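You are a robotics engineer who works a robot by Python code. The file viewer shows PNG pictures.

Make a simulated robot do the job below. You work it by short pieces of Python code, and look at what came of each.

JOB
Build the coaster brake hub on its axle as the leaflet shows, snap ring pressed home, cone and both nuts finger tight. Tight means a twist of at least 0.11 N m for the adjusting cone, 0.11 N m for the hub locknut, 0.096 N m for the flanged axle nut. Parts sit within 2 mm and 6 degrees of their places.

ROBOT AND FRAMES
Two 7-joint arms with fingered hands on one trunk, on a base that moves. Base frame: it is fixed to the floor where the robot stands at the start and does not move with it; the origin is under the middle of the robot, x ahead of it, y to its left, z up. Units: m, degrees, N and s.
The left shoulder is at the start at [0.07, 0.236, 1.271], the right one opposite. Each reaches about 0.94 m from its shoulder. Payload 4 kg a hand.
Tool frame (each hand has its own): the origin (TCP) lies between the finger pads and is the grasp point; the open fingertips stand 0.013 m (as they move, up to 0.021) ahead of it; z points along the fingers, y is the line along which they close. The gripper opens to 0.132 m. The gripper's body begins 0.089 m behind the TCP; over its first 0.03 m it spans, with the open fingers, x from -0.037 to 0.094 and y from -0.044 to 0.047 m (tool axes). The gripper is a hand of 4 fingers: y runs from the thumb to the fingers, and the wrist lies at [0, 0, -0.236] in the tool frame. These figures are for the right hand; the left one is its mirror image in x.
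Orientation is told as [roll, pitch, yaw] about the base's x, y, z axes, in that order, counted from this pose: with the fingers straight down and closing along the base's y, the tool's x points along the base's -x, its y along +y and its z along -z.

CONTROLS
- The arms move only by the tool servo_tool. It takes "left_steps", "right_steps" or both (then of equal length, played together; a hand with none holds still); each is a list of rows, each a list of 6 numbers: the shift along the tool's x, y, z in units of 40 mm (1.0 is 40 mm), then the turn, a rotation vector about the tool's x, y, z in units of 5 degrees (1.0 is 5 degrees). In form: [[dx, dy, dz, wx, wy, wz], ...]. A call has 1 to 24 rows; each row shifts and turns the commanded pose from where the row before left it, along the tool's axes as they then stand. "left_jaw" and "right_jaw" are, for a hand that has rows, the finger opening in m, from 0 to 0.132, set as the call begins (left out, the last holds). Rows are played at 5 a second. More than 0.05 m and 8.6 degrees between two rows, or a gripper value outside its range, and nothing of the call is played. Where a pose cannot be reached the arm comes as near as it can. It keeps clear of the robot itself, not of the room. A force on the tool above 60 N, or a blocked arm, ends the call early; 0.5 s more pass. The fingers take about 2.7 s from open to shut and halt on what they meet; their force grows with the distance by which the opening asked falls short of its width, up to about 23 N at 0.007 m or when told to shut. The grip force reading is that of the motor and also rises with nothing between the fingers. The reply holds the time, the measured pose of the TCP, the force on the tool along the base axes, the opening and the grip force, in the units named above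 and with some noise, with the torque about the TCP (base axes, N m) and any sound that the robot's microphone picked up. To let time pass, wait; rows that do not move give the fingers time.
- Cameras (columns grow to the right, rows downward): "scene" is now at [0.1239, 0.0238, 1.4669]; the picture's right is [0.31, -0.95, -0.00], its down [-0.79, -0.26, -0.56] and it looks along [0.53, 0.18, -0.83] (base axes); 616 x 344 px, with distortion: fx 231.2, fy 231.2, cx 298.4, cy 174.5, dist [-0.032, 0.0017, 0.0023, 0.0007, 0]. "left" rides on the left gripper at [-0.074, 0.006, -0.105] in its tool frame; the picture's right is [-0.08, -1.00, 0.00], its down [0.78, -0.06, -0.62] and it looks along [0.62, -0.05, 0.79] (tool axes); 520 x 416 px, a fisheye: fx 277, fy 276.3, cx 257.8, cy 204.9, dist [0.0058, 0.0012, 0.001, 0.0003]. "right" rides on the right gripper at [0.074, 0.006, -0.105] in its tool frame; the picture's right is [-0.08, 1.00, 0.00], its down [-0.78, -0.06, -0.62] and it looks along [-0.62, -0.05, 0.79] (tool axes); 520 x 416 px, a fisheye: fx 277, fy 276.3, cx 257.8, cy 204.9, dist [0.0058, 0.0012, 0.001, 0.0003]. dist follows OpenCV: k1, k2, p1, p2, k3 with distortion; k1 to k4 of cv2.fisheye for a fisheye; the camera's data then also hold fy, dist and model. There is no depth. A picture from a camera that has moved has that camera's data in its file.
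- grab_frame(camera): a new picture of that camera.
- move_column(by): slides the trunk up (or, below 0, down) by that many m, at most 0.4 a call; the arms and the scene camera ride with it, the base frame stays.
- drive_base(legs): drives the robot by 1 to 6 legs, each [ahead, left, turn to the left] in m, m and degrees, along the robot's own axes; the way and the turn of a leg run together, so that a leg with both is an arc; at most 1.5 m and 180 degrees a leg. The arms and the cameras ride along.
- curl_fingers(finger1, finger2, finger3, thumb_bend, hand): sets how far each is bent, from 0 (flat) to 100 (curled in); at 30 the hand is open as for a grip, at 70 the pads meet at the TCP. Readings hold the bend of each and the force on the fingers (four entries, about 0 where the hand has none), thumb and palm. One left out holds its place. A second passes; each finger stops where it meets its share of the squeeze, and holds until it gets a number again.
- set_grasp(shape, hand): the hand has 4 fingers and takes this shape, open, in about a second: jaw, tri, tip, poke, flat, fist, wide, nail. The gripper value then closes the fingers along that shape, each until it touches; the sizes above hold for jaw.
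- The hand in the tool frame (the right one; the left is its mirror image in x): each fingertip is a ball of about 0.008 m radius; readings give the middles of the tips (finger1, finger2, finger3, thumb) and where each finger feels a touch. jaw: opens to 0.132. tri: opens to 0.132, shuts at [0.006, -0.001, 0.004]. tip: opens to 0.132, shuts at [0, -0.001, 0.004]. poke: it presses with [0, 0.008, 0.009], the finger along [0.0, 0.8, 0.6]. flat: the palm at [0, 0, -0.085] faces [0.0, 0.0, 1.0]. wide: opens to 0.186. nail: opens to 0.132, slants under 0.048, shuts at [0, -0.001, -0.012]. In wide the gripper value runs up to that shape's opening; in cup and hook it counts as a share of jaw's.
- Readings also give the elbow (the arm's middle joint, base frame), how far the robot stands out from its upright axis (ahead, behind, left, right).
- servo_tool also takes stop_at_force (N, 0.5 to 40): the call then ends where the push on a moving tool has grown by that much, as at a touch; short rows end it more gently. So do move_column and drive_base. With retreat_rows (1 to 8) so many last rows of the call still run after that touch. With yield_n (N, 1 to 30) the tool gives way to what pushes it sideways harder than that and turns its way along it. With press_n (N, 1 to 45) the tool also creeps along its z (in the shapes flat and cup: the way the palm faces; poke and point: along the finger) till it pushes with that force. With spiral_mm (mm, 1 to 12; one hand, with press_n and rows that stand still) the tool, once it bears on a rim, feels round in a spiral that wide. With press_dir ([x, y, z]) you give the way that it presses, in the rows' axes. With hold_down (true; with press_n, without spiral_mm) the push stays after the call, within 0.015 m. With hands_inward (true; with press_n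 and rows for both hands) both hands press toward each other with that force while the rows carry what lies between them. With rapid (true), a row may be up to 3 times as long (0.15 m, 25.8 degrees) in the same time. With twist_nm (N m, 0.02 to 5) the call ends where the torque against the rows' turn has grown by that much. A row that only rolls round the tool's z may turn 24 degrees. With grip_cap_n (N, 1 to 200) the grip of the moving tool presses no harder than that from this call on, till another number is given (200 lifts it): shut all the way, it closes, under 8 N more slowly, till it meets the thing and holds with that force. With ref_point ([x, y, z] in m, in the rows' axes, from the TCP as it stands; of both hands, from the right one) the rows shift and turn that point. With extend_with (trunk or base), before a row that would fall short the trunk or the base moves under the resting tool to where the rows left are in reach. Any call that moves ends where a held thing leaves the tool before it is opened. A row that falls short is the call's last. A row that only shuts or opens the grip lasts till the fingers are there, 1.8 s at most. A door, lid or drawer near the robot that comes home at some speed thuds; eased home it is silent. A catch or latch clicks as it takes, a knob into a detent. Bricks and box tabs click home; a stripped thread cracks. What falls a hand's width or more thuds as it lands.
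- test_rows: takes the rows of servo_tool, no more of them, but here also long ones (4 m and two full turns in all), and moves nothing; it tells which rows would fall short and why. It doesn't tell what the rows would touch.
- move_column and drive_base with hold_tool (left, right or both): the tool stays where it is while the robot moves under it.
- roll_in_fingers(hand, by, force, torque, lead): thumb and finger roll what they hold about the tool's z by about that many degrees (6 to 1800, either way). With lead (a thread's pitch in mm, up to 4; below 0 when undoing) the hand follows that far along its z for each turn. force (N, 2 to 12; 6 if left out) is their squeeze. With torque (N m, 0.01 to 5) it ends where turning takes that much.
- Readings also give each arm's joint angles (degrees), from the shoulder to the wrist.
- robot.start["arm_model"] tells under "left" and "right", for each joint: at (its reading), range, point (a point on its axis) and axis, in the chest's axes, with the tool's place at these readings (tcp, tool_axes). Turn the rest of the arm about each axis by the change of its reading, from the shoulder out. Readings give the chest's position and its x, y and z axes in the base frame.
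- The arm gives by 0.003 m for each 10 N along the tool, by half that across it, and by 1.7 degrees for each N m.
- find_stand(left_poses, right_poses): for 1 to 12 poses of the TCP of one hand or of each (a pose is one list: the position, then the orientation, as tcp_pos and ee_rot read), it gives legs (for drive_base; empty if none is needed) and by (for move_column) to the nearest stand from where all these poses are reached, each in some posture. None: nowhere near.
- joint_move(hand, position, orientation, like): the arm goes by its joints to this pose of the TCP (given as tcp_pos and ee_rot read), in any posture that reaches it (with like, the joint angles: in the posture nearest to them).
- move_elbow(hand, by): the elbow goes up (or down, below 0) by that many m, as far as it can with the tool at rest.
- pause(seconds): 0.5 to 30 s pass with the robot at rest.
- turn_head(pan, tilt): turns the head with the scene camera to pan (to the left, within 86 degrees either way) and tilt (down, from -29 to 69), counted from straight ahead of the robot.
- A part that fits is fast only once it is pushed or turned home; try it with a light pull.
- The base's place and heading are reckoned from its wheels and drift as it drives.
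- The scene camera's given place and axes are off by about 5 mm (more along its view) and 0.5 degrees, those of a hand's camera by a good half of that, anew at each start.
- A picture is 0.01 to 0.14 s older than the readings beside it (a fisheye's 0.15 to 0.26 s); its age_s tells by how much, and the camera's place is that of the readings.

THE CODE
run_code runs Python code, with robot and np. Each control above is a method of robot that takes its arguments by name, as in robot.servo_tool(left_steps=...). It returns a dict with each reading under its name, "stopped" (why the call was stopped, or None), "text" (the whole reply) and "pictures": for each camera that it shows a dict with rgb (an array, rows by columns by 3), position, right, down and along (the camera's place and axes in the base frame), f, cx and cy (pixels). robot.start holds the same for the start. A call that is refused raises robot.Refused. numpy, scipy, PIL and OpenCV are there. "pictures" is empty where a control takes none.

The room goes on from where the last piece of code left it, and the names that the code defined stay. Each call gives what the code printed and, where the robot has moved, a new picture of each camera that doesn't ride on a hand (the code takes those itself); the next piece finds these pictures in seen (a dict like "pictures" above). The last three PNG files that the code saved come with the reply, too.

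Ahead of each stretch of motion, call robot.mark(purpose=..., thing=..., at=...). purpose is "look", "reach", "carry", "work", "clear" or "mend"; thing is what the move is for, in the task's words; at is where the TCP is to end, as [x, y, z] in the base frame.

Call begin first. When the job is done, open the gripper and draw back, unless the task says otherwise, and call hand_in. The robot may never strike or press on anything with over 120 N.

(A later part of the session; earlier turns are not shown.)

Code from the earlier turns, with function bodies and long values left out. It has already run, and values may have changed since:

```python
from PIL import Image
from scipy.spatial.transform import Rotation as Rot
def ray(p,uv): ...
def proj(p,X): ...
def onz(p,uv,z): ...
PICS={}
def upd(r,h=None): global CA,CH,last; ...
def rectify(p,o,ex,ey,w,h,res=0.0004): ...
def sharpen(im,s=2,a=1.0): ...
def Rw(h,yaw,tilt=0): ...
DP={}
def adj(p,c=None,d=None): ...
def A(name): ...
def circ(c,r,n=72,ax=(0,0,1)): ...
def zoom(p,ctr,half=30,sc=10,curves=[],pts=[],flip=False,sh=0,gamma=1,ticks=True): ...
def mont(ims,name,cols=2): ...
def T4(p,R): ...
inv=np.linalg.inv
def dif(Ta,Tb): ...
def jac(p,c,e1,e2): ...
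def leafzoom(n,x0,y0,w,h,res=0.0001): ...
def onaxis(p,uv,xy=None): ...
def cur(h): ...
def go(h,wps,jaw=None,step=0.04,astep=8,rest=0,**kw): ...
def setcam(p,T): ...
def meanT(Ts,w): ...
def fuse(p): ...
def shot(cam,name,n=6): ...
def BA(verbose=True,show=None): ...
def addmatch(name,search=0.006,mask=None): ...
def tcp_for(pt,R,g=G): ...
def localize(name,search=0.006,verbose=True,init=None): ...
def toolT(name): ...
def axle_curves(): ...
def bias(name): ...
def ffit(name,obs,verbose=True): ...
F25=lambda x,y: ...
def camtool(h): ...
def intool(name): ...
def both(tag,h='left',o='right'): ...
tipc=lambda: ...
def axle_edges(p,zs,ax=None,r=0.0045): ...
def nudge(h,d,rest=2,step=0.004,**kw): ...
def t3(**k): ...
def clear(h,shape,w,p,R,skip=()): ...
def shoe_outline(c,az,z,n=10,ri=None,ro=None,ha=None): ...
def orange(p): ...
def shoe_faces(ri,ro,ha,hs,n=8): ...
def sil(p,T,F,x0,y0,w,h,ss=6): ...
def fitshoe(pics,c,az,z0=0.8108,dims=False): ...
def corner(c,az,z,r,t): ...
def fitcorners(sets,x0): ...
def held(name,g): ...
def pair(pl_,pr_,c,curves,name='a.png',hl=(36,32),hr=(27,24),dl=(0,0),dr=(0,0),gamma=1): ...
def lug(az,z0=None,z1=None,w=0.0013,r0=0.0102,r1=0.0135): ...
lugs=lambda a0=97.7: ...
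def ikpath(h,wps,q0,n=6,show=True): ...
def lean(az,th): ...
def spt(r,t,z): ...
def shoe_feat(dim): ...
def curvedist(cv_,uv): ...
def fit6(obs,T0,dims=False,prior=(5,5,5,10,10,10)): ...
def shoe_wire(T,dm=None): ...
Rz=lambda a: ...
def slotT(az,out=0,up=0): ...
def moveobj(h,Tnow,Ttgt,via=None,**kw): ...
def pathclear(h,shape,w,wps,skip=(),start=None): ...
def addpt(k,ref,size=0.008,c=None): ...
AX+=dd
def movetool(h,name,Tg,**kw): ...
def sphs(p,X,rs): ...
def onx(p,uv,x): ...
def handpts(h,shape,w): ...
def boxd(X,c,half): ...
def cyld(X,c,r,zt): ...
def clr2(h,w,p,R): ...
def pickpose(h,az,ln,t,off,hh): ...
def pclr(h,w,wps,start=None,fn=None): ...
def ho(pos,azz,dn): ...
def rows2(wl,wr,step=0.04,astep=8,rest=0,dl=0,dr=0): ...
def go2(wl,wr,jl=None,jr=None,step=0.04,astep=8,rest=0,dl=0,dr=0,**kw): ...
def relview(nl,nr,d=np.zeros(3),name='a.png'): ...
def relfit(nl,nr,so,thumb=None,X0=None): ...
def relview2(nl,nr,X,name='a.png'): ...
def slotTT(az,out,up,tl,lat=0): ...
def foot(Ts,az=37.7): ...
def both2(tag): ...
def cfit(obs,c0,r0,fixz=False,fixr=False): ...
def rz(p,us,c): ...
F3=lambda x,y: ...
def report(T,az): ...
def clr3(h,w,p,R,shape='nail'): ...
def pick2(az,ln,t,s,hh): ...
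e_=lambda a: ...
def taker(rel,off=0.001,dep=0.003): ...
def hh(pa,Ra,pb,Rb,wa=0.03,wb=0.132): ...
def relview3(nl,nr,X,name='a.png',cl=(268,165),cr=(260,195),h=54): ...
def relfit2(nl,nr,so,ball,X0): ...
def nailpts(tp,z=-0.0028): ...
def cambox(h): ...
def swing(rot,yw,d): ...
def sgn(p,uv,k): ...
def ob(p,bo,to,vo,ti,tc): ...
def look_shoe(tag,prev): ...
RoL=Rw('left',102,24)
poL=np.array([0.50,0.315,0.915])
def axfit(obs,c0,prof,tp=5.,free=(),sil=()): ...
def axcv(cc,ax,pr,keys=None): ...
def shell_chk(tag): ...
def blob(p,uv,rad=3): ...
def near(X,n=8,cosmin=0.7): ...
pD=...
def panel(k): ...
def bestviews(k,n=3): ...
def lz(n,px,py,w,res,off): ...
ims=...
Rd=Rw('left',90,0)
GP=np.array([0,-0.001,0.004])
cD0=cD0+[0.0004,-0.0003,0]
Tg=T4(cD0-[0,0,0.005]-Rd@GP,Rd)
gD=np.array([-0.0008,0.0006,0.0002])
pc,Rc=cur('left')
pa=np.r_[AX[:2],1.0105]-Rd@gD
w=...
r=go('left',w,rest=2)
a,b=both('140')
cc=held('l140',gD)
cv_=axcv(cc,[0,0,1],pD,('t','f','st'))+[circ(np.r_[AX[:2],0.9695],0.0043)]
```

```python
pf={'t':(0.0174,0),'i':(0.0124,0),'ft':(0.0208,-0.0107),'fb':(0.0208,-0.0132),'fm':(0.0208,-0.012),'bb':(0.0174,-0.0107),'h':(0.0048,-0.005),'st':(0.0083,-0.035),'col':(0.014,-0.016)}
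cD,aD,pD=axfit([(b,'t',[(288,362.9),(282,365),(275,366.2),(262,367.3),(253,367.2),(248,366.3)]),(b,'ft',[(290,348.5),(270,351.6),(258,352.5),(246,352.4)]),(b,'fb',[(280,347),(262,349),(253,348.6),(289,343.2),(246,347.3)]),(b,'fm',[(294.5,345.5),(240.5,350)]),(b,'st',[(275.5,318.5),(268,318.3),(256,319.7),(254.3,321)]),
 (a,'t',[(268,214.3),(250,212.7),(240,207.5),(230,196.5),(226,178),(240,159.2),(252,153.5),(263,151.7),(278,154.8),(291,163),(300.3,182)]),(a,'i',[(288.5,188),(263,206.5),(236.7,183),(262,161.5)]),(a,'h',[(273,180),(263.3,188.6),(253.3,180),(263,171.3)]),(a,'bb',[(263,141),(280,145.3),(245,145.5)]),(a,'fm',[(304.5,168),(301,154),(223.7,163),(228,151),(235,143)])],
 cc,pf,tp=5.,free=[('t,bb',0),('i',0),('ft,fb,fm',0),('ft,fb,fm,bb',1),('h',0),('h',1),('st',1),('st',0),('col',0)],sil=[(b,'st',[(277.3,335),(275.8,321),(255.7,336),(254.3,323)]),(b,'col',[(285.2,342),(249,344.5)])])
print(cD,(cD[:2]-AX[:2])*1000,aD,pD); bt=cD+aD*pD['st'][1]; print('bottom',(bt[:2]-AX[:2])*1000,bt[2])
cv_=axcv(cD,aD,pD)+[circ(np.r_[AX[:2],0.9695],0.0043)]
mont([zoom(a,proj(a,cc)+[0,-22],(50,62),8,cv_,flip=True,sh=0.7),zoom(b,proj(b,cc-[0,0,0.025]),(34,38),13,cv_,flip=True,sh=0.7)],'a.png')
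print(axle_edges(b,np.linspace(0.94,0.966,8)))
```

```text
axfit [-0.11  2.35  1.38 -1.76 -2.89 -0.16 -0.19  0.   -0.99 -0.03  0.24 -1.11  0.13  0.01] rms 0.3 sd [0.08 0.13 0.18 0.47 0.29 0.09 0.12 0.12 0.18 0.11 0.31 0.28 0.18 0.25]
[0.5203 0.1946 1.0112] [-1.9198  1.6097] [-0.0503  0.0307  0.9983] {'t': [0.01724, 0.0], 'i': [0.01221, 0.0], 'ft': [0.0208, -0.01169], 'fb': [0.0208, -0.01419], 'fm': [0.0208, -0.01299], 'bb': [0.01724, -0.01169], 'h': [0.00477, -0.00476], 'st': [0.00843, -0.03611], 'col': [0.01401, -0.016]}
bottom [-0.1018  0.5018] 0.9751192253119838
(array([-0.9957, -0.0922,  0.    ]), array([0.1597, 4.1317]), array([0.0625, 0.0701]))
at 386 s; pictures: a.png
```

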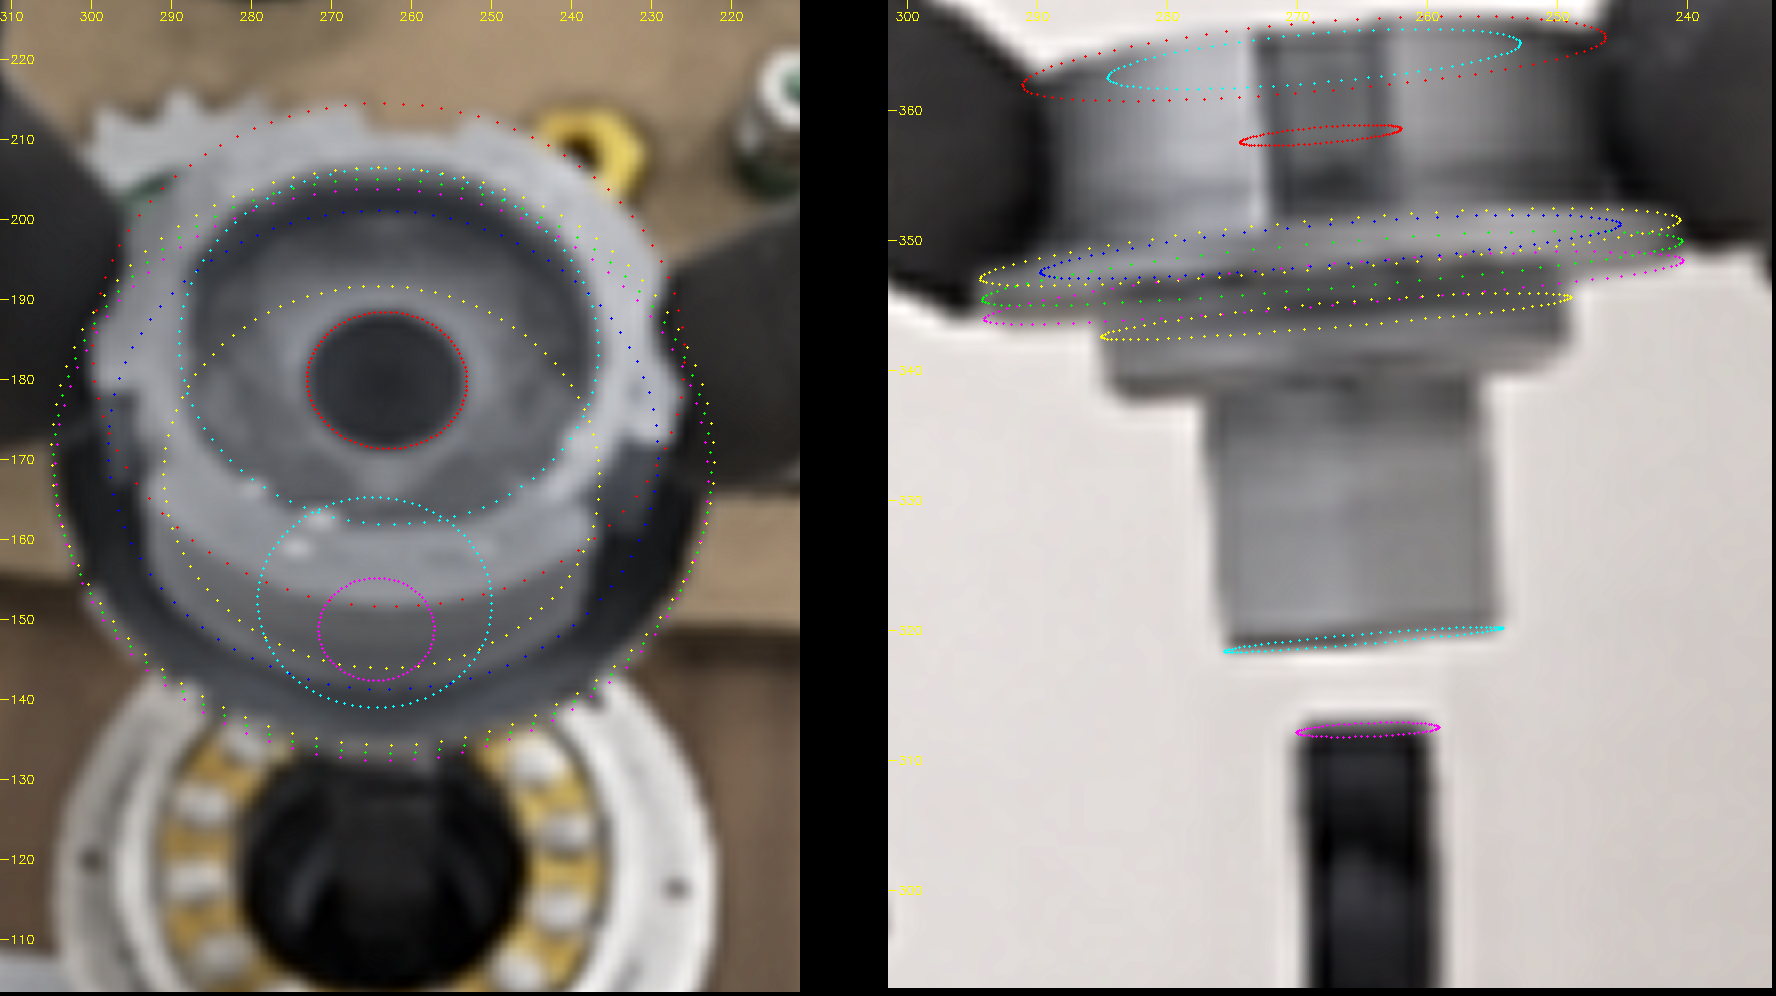

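```python
def upright(ax): v=np.cross(ax,[0,0,1]); return Rot.from_rotvec(v/np.linalg.norm(v)*np.arcsin(np.linalg.norm(v))).as_matrix()
def onplane(p,uv,c0,n): d=ray(p,uv); return p['position']+d*((c0-p['position'])@n)/(d@n)
azs=[]
for u1,u2 in [((266.3,214.2),(253.7,213.2)),((300,178),(294,167.5)),((237.5,162),(227.7,172))]:
    X=(onplane(a,u1,cD,aD)+onplane(a,u2,cD,aD))/2-cD; azs.append(np.degrees(np.arctan2(X[1],X[0]))%360)
print(np.round(azs,1)); dy=np.mean([(277.7-z+60)%120-60 for z in azs]); print(dy)
Tt=toolT('l140'); gD=(inv(Tt)@np.r_[cD,1])[:3]; aDt=Tt[:3,:3].T@aD; gB=gD+aDt*pD['st'][1]
def place(h,name,g,axl,tgt,yaw=0,frac=1.):
    """commanded pose that brings the tool point g to tgt with the tool axis axl upright"""
    Tt=toolT(name); pc,Rc=cur(h); D=Rz(yaw)@Rot.from_rotvec(frac*Rot.from_matrix(upright(Tt[:3,:3]@axl)).as_rotvec()).as_matrix(); Rn=D@Rc
    return pc+Rc@g+(np.array(tgt)-(Tt[:3,:3]@g+Tt[:3,3]))-Rn@g,Rn
AX2=AX[:2]+[-0.00015,0.0002]
pn,Rn=place('left','l140',gB,aDt,np.r_[AX2,0.972],yaw=dy)
r=go('left',[(pn+[0,0,0.002],Rn,0.002),(pn,Rn,0.001)],astep=2,rest=2)
def drv_chk(tag):
    a,b=both(tag); Tt=toolT('l'+tag); cc=held('l'+tag,gD); ax=Tt[:3,:3]@aDt; bt=held('l'+tag,gB)
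    print('top',((cc[:2]-AX2)*1000).round(2),cc[2].round(4),'bottom',((bt[:2]-AX2)*1000).round(2),bt[2].round(4),ax.round(4))
    cv_=axcv(cc,ax,pD,('t','ft','fb','st','h'))+[circ(np.r_[AX[:2],0.9695],0.0043)]
    mont([zoom(a,proj(a,cc)+[0,-18],(50,56),8,cv_,flip=True,sh=0.7),zoom(b,proj(b,cc-[0,0,0.022]),(34,34),13,cv_,flip=True,sh=0.7)],'a.png')
    return a,b,cc,bt
a,b,cc,bt=drv_chk('141')
```

```text
[278.   37.2 157.9]
0.021326109062528076
t=386.8 left pos=[0.5244, 0.1911, 1.0078] rot=[2.6, -2.0, 97.6] F=[-0.6, 0.2, -1.2] M=[0.0, -0.01, 0.01] open=0.0295 grip=10.1 ff=[0.0, 8.0, 0.0, 0.0, 8.1, 0.1] || left joints allow a turn about the tool's z of: [180.0, -180.0]
   read-cmd [-0.2  0.2  0.3 -0.1 -0.  -0.1]
l141 30 [-1.13  0.69 -0.3  -0.13 -0.04 -0.04] +- [0.19 0.24 0.2  0.06 0.07 0.05] med 0.09
r141 26 [-1.7   0.44 -1.77 -0.09 -0.03  0.05] +- [0.14 0.13 0.17 0.04 0.04 0.04] med 0.04
top [0.47 1.32] 1.0088 bottom [0.52 1.33] 0.9726 [-0.0015 -0.0004  1.    ]
at 387 s; pictures: scene, a.png
```

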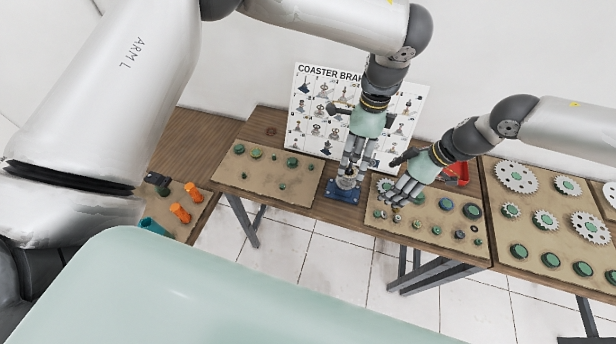

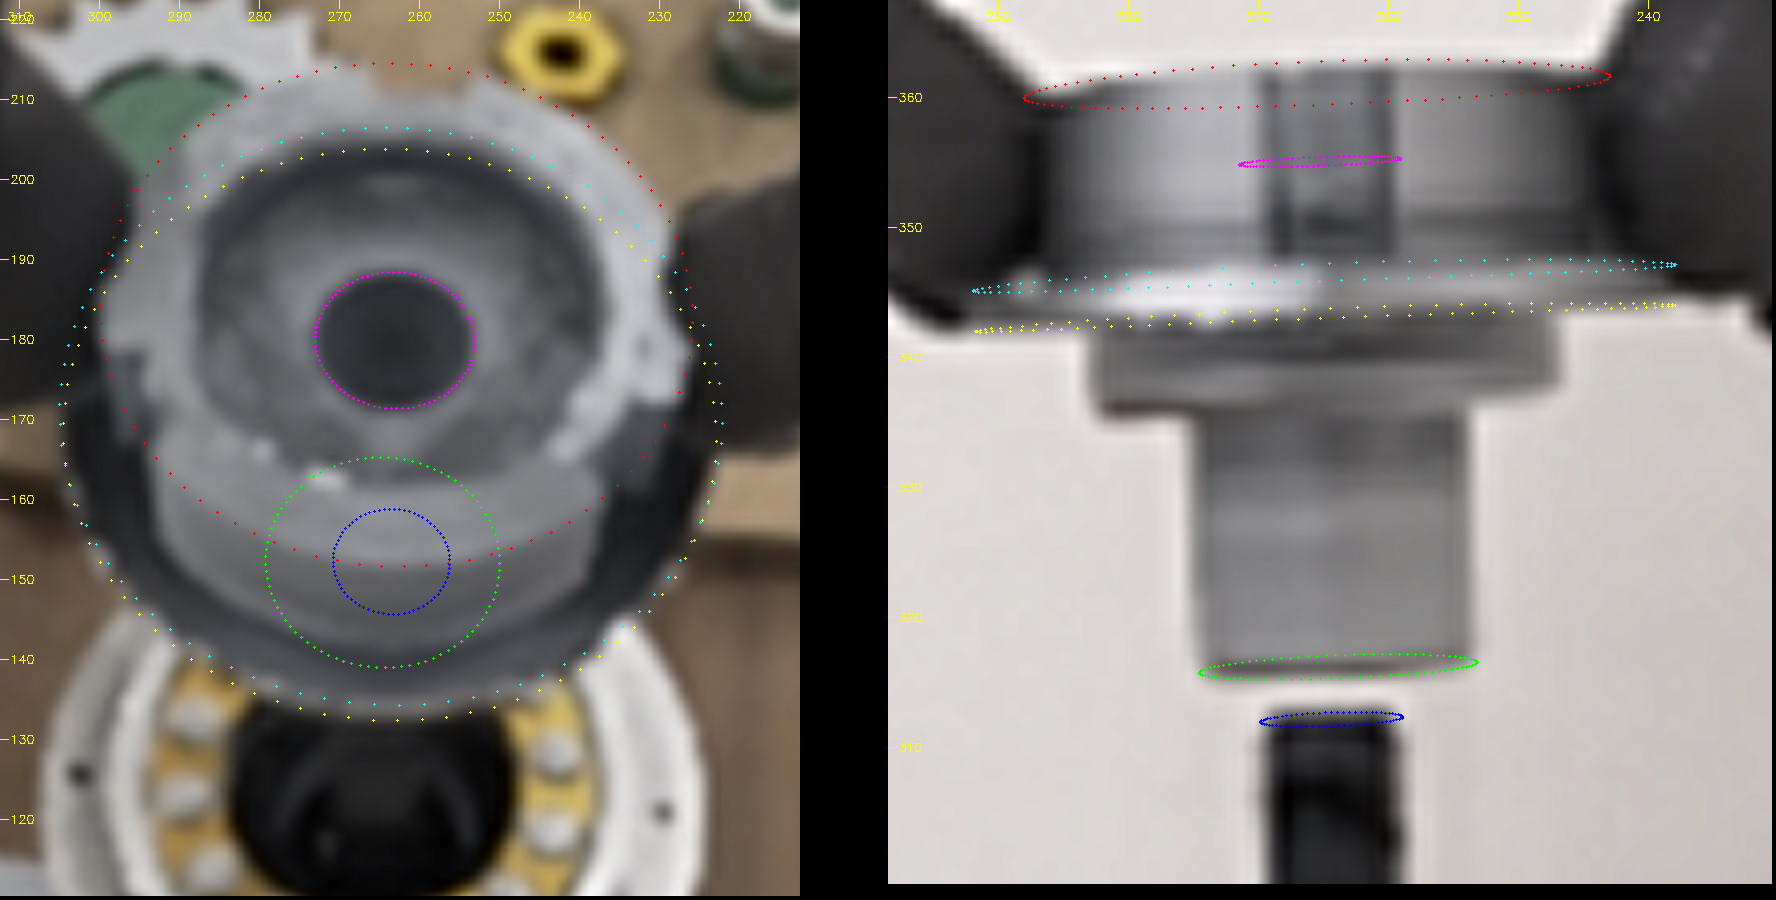

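```python
pc,Rc=cur('left')
p1=pc+[-0.0001,-0.0007,0]
r=go('left',[(p1+[0,0,-0.001],Rc,0.001),(p1+[0,0,-0.009],Rc,0.0015),(p1+[0,0,-0.058],Rc,0.005)],rest=2,stop_at_force=4)
print(r.get('left_mean force')); a,b,cc,bt=drv_chk('142')
```

```text
t=391.0 left pos=[0.5223, 0.1903, 0.951] rot=[2.6, -1.9, 97.6] F=[0.1, 0.2, -0.8] M=[-0.02, 0.02, -0.01] open=0.0289 grip=9.6 ff=[0.0, 9.3, 0.1, 0.0, 8.2, 0.1] || left joints allow a turn about the tool's z of: [180.0, -190.0]
   read-cmd [-2.2  0.1  1.5 -0.2 -0.1 -0.1]
[-0.29, -1.71, -0.69]
l142 22 [-0.66  0.59 -0.33 -0.14 -0.   -0.08] +- [0.15 0.19 0.21 0.06 0.07 0.04] med 0.10
r142 26 [-1.24 -0.11 -1.92 -0.06  0.04  0.01] +- [0.14 0.14 0.19 0.04 0.04 0.04] med 0.10
top [0.16 0.58] 0.951 bottom [0.19 0.58] 0.9149 [-0.0009  0.0002  1.    ]
at 391 s; pictures: scene, a.png
```

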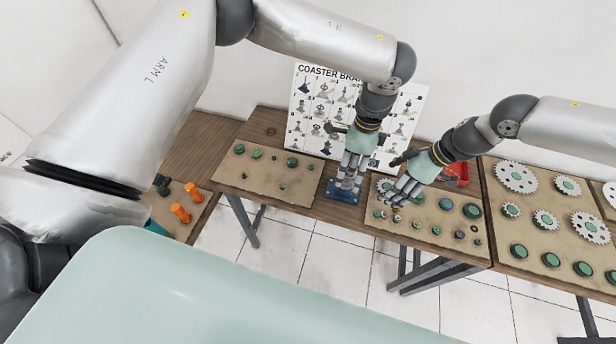

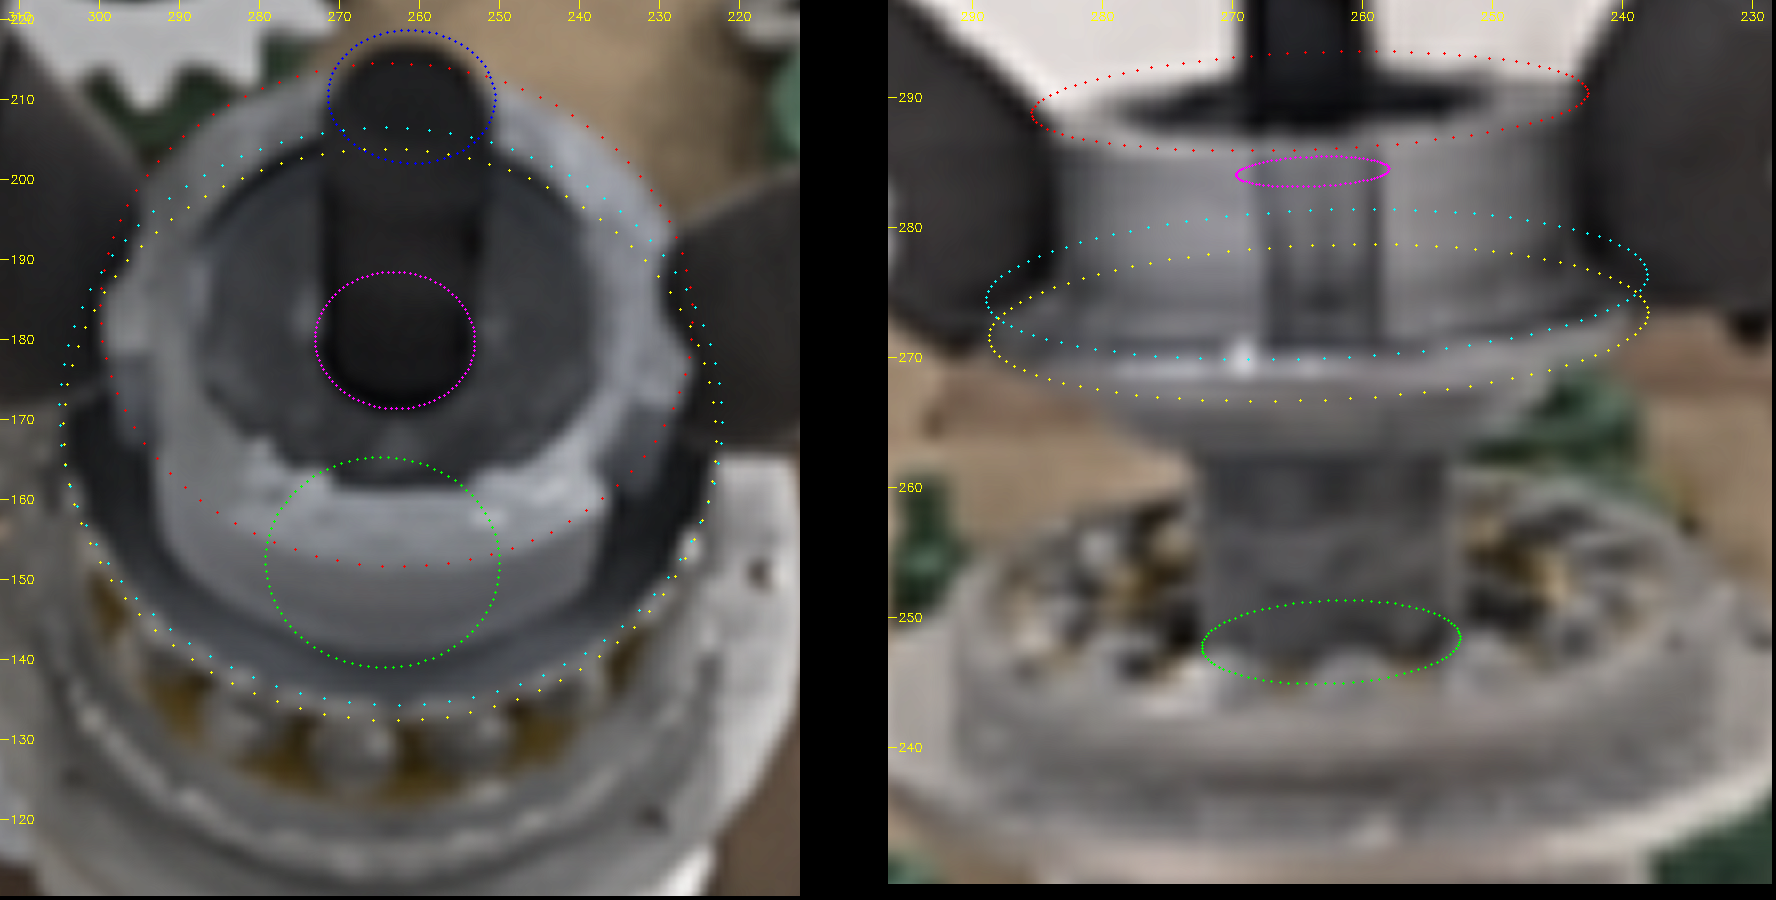

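```python
pc,Rc=cur('left')
p1=pc+[0,-0.0003,0]
r=go('left',[(p1+[0,0,-0.004],Rc,0.002),(p1+[0,0,-0.021],Rc,0.0012)],rest=2,stop_at_force=4)
print(r.get('left_mean force')); a,b,cc,bt=drv_chk('143')
```

```text
t=394.9 left pos=[0.5234, 0.1898, 0.9353] rot=[2.7, -1.8, 97.6] F=[-1.0, 0.2, -0.1] M=[0.0, 0.03, 0.02] open=0.0289 grip=10.4 ff=[0.0, 10.6, 0.0, 0.1, 8.7, 0.0] STOPPED: stopped in row 17 (left hand): the force on the tool changed by as much as was asked; the commanded pose now lies on the row's line, as far along as the tool got || left joints allow a turn about the tool's z of: [180.0, -190.0] | stopped in row 17 (left hand): the force on the tool changed by as much as was asked; the commanded pose now lies on the row's line, as far along as the tool got
None
l143 20 [-0.04  0.29 -1.1   0.05  0.02 -0.08] +- [0.14 0.18 0.23 0.06 0.08 0.05] med 0.12
r143 26 [-1.36 -0.05 -2.13 -0.06 -0.02  0.03] +- [0.14 0.13 0.17 0.04 0.04 0.04] med 0.06
top [ 0.26 -0.07] 0.9352 bottom [ 0.25 -0.09] 0.8991 [0.0004 0.0007 1.    ]
at 395 s; pictures: scene, a.png
```

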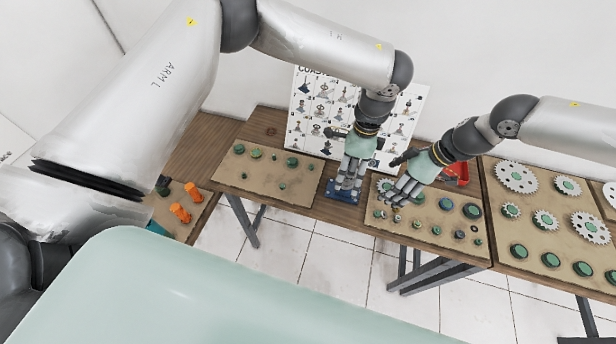

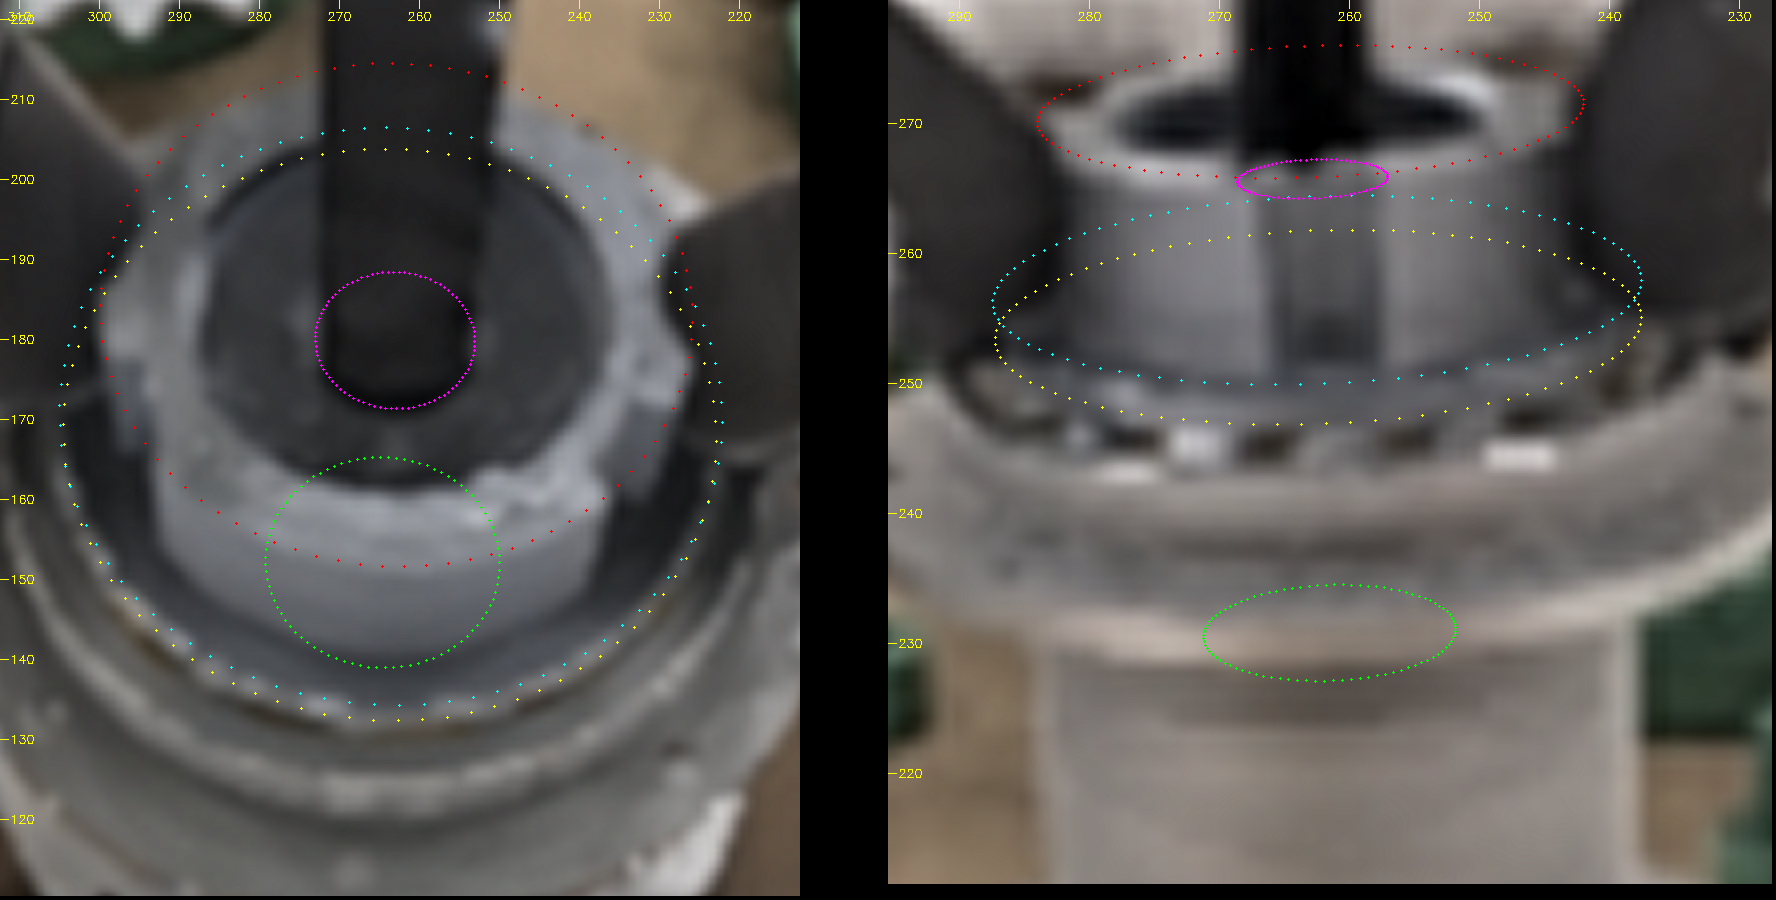

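```python
SR=np.array([0.5005,-0.0477,0.825])
print(near(SR,14,0.6)); print(near([0.52,-0.16,0.82],14,0.6))
s=shot('scene','s143')
Image.fromarray(sharpen(rectify(s,np.array([0.66,0.13,0.82]),np.array([0,-1,0.]),np.array([1,0,0.]),0.45,0.25,0.00025),6,0.8)).save('a.png') if False else None
mont([zoom(s,(425,212),(70,40),13,[],sh=0.8)],'a.png',1)
```

```text
[(0.191, 'r124'), (0.222, 'r123'), (0.223, 'r87'), (0.223, 'r89'), (0.223, 'r90'), (0.224, 'r86'), (0.331, 'l33'), (0.332, 'l32'), (0.332, 'l34'), (0.333, 'l31'), (0.335, 'l58'), (0.335, 'l59'), (0.339, 'l55'), (0.34, 'l54')]
[(0.435, 'l58'), (0.435, 'l59'), (0.439, 'l33'), (0.439, 'l55'), (0.44, 'l32'), (0.44, 'l34'), (0.44, 'l54'), (0.44, 'l56'), (0.44, 'l57'), (0.441, 'l31'), (0.441, 'l52'), (0.442, 'l53'), (0.446, 'r77'), (0.447, 'r74')]
at 395 s; pictures: a.png
```

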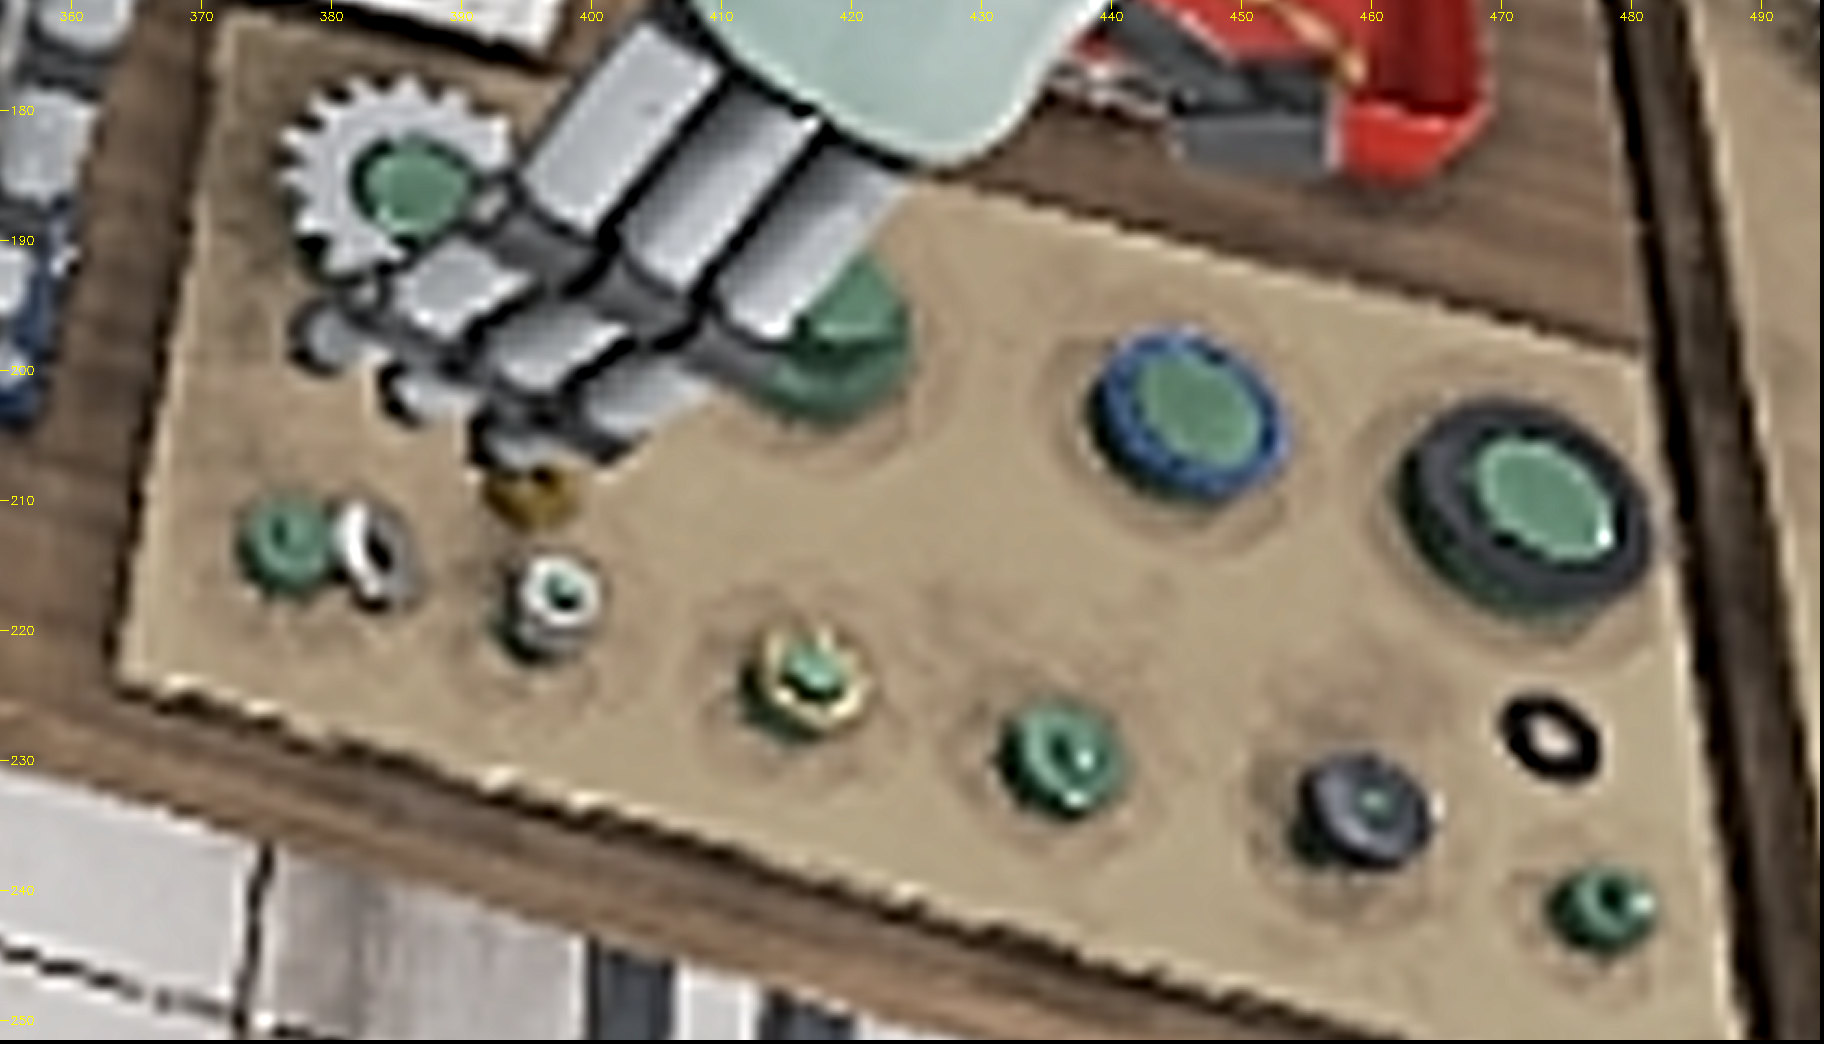

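```python
print([k for k in PICS if PICS[k].get('cam')=='scene'],[k for k in DP if PICS[k].get('cam')=='scene'])
sn=[k for k in DP if PICS[k].get('cam')=='scene'][-1]
s=adj(PICS['s143'],d=DP[sn])
for k,u,z in [('spr',(386.5,185.5),0.831),('fnut',(397.7,217.3),0.832),('nut',(395.5,209),0.814),('sret',(417.3,223),0.826),('pegE',(437.5,229.5),0.828),('cone',(460,233.3),0.831),('bwash',(473.8,228.3),0.81),('pegF',(478.8,240.7),0.824),('snap',(446.8,203),0.824),('cap',(473.2,209.8),0.824)]:
    print(k,onz(s,u,z).round(4))
ims=[zoom(A(n),proj(A(n),SR),(22,22),14,[circ(SR,0.012)],flip=True,sh=0.7) for n in ('r124','r123','r87','l129','l33','l58')]
mont(ims,'a.png',3)
```

```text
['p1s', 's58', 's89', 's108', 's110', 's143'] []
Traceback (most recent call last):
  File "code244", line 2, in <module>
    sn=[k for k in DP if PICS[k].get('cam')=='scene'][-1]
       ~~~~~~~~~~~~~~~~~~~~~~~~~~~~~~~~~~~~~~~~~~~~~~^^^^
IndexError: list index out of range
at 395 s; pictures: none, as the robot has not moved
```

```python
s=PICS['s143']
for k,u,z in [('spr',(386.5,185.5),0.831),('fnut',(397.7,217.3),0.832),('nut',(395.5,209),0.814),('sret',(417.3,223),0.826),('pegE',(437.5,229.5),0.828),('cone',(460,233.3),0.831),('bwash',(473.8,228.3),0.81),('pegF',(478.8,240.7),0.824),('snap',(446.8,203),0.824),('cap',(473.2,209.8),0.824)]:
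    print(k,onz(s,u,z).round(4))
ims=[zoom(A(n),proj(A(n),SR),(22,22),14,[circ(SR,0.012)],flip=True,sh=0.7) for n in ('r124','r123','r87','l129','l33','l58')]
mont(ims,'a.png',3)
```

```text
spr [0.5867 0.074  0.831 ]
fnut [0.4912 0.0174 0.832 ]
nut [0.5267 0.0256 0.814 ]
sret [ 0.5018 -0.0406  0.826 ]
pegE [ 0.5057 -0.097   0.828 ]
cone [ 0.5202 -0.1568  0.831 ]
bwash [ 0.5685 -0.2044  0.81  ]
pegF [ 0.525  -0.2119  0.824 ]
snap [ 0.6112 -0.1141  0.824 ]
cap [ 0.6226 -0.1919  0.824 ]
at 395 s; pictures: a.png
```

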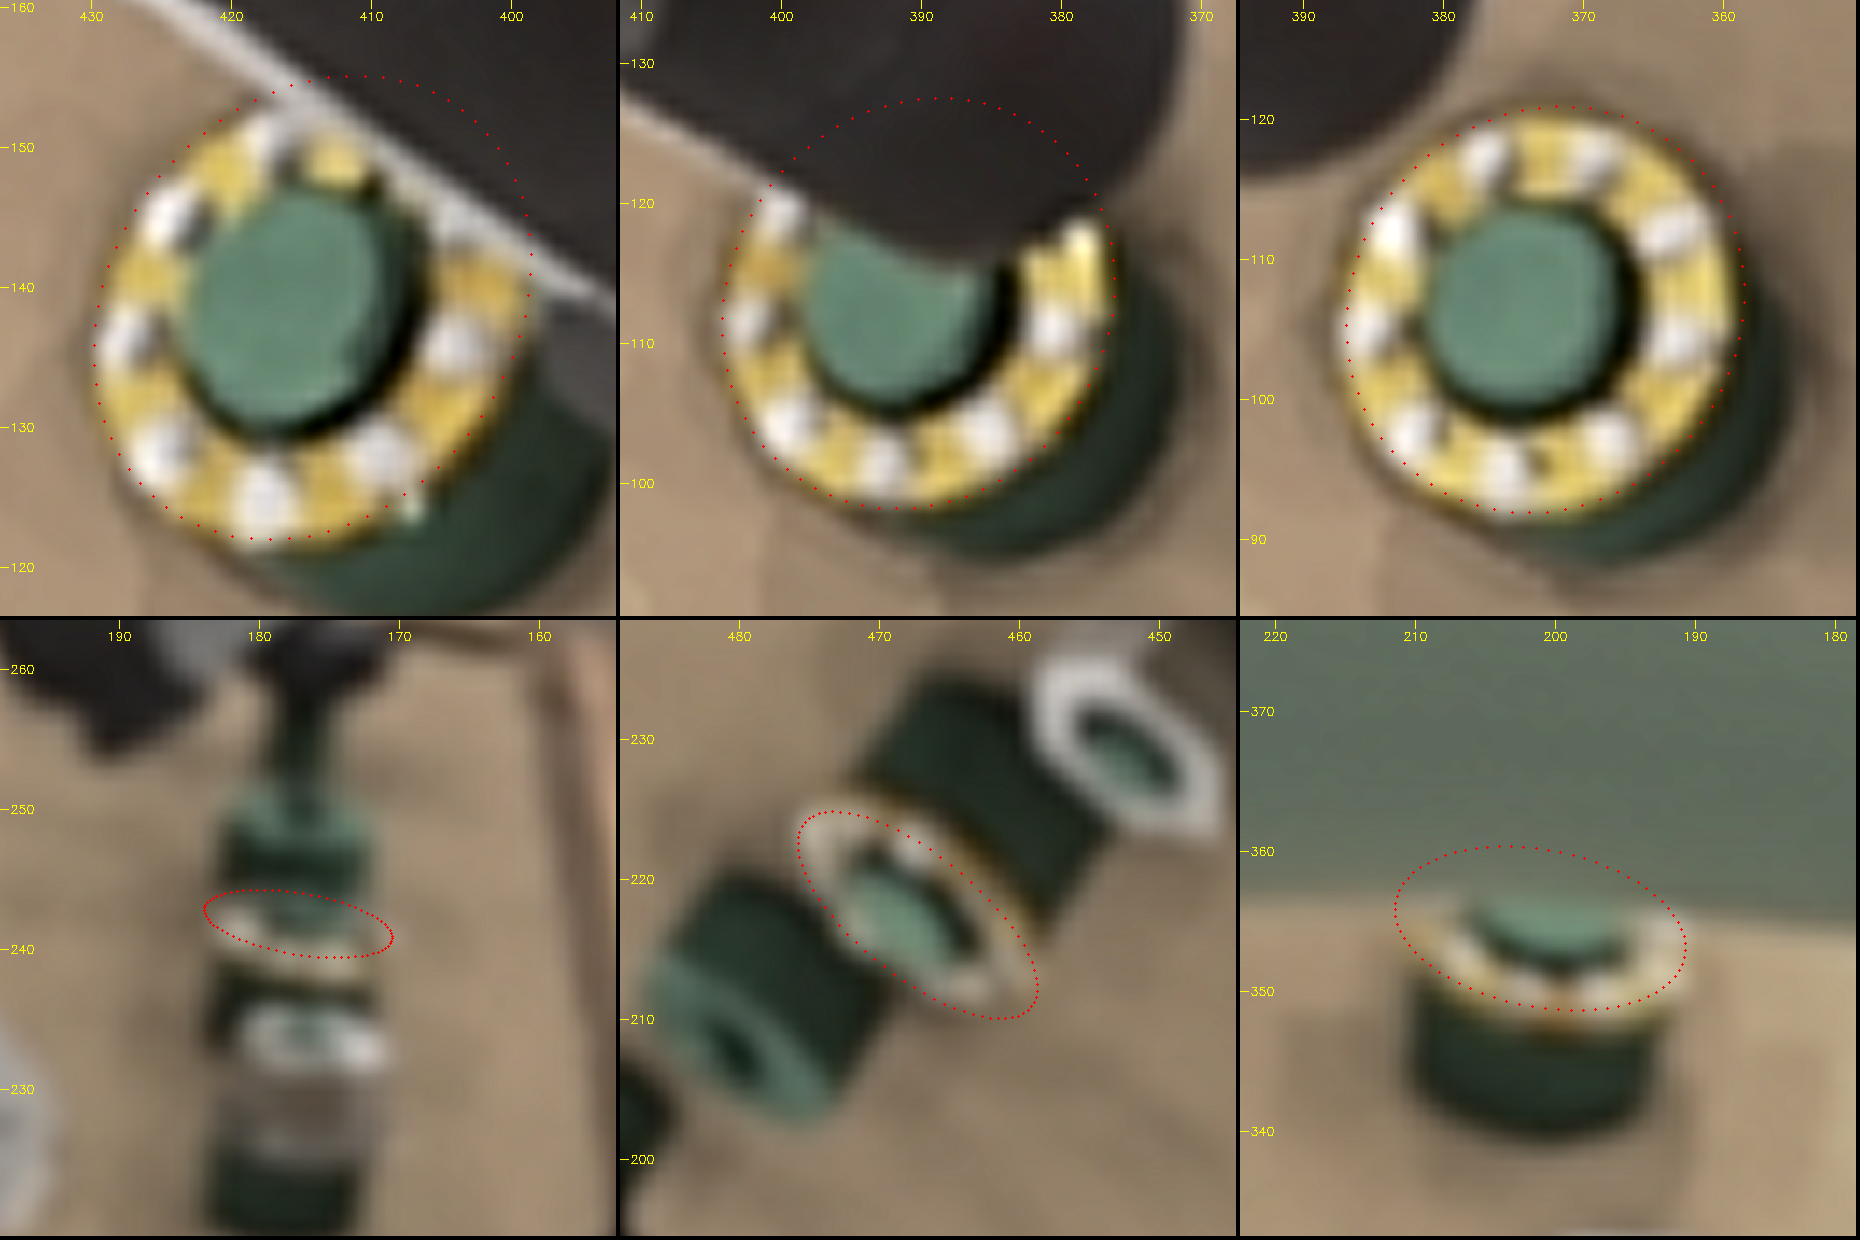

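```python
pL,RL=cur('left')
robot.mark(purpose='clear',thing='driver',at=[float(v) for v in poL])
r=go('left',[],jaw=0.056,rest=3)
SR=np.array([0.4998,-0.047,0.8236]); Rg=Rw('right',90,0); NR=np.array([0,-0.002,-0.003])
pg=SR-[0,0,0.0015]-Rg@NR
robot.mark(purpose='reach',thing='small ball retainer',at=[float(v) for v in pg])
r=upd(robot.set_grasp(shape='nail',hand='right'),'right')
poL2=poL+[0,0,0.012]
wl=[(pL+e_(97.7)*0.01+[0,0,0.012],RL,0.008),(pL+e_(97.7)*0.05+[0,0,0.014],Rw('left',95,6),0.02),(poL2,RoL,0.03)]
wr=[(np.array([0.515,0.0,0.90]),Rw('right',90,10),0.025),(pg+[0,0,0.04],Rg,0.02),(pg+[0,0,0.018],Rg,0.01)]
r=go2(wl,wr,jl=0.075,jr=0.028,rest=2,astep=6)
shot('left','l144'); shot('right','r144'); a=localize('l144',init=DP['l130']); b=localize('r144')
print(r['right_fingertips'],bias('r144')*1000)
cd=np.r_[AX[:2],0.9347]
mont([zoom(a,proj(a,cd-[0,0,0.008]),(42,30),11,axcv(cd,[0,0,1],pD,('t','fb'))+[circ(np.r_[AX[:2],0.9186],0.025)],flip=True,sh=0.7),zoom(b,proj(b,SR)+[0,10],(45,45),10,[circ(SR,0.0118)],[held('r144',NR)],flip=True,sh=0.7)],'a.png')
mont([zoom(a,proj(a,SR),(16,16),20,[circ(SR,0.0118)],[held('r144',NR)],flip=True,sh=0.7)],'b.png',1)
```

```text
t=396.7 left pos=[0.5229, 0.1896, 0.9335] rot=[2.5, -1.9, 97.6] F=[0.1, -0.2, -0.5] M=[0.0, -0.01, 0.03] open=0.0559 grip=0.0 ff=[0.1, 0.0, 0.0, 0.1, 0.0, 0.0] || left joints allow a turn about the tool's z of: [180.0, -190.0]
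   read-cmd [-0.5 -0.2 -1.8  0.1 -0.2 -0. ]
t=397.6 right pos=[0.5331, 0.0751, 0.9292] rot=[0.0, -23.9, 97.5] F=[0.4, -0.2, 0.9] M=[0.01, 0.01, -0.01] open=0.1314 grip=0.0 ff=[0.0, 0.0, 0.0, 0.1, 0.1, 0.0] 
t=401.3 left pos=[0.5002, 0.3167, 0.926] rot=[-0.4, 23.8, 109.4] F=[0.6, 0.3, 0.1] M=[0.0, 0.05, 0.0] open=0.0735 grip=0.1 ff=[0.1, 0.0, 0.0, 0.0, 0.1, 0.1] || left joints allow a turn about the tool's z of: [170.0, -190.0] | right joints allow a turn about the tool's z of: [200.0, -150.0]
t=401.3 right pos=[0.4951, -0.0479, 0.8347] rot=[-0.1, 0.0, 97.6] F=[0.4, 0.4, -0.7] M=[0.02, -0.01, -0.01] open=0.0269 grip=0.0 ff=[0.0, 0.0, 0.0, 0.0, 0.0, 0.0] || left joints allow a turn about the tool's z of: [170.0, -190.0] | right joints allow a turn about the tool's z of: [200.0, -150.0]
   read-cmd left [ 0.2  1.7 -1.   0.3 -0.3 -0.1]
   read-cmd right [-2.7 -0.6 -2.4  0.  -0.1 -0.1]
l144 33 [ 0.52  0.78 -2.32  0.25 -0.23 -0.11] +- [0.15 0.11 0.16 0.03 0.04 0.04] med 0.14
r144 7 [-0.75  0.78 -1.19 -0.15 -0.05  0.16] +- [0.46 0.38 0.45 0.11 0.07 0.12] med 0.13
[[0.0226, 0.1026, -0.012], [0.0005, 0.0215, -0.011], [-0.0232, 0.0997, -0.0095], [-0.0007, -0.0237, -0.0126]] [-1.6796  0.3892 -2.1336]
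at 401 s; pictures: scene, a.png, b.png
```

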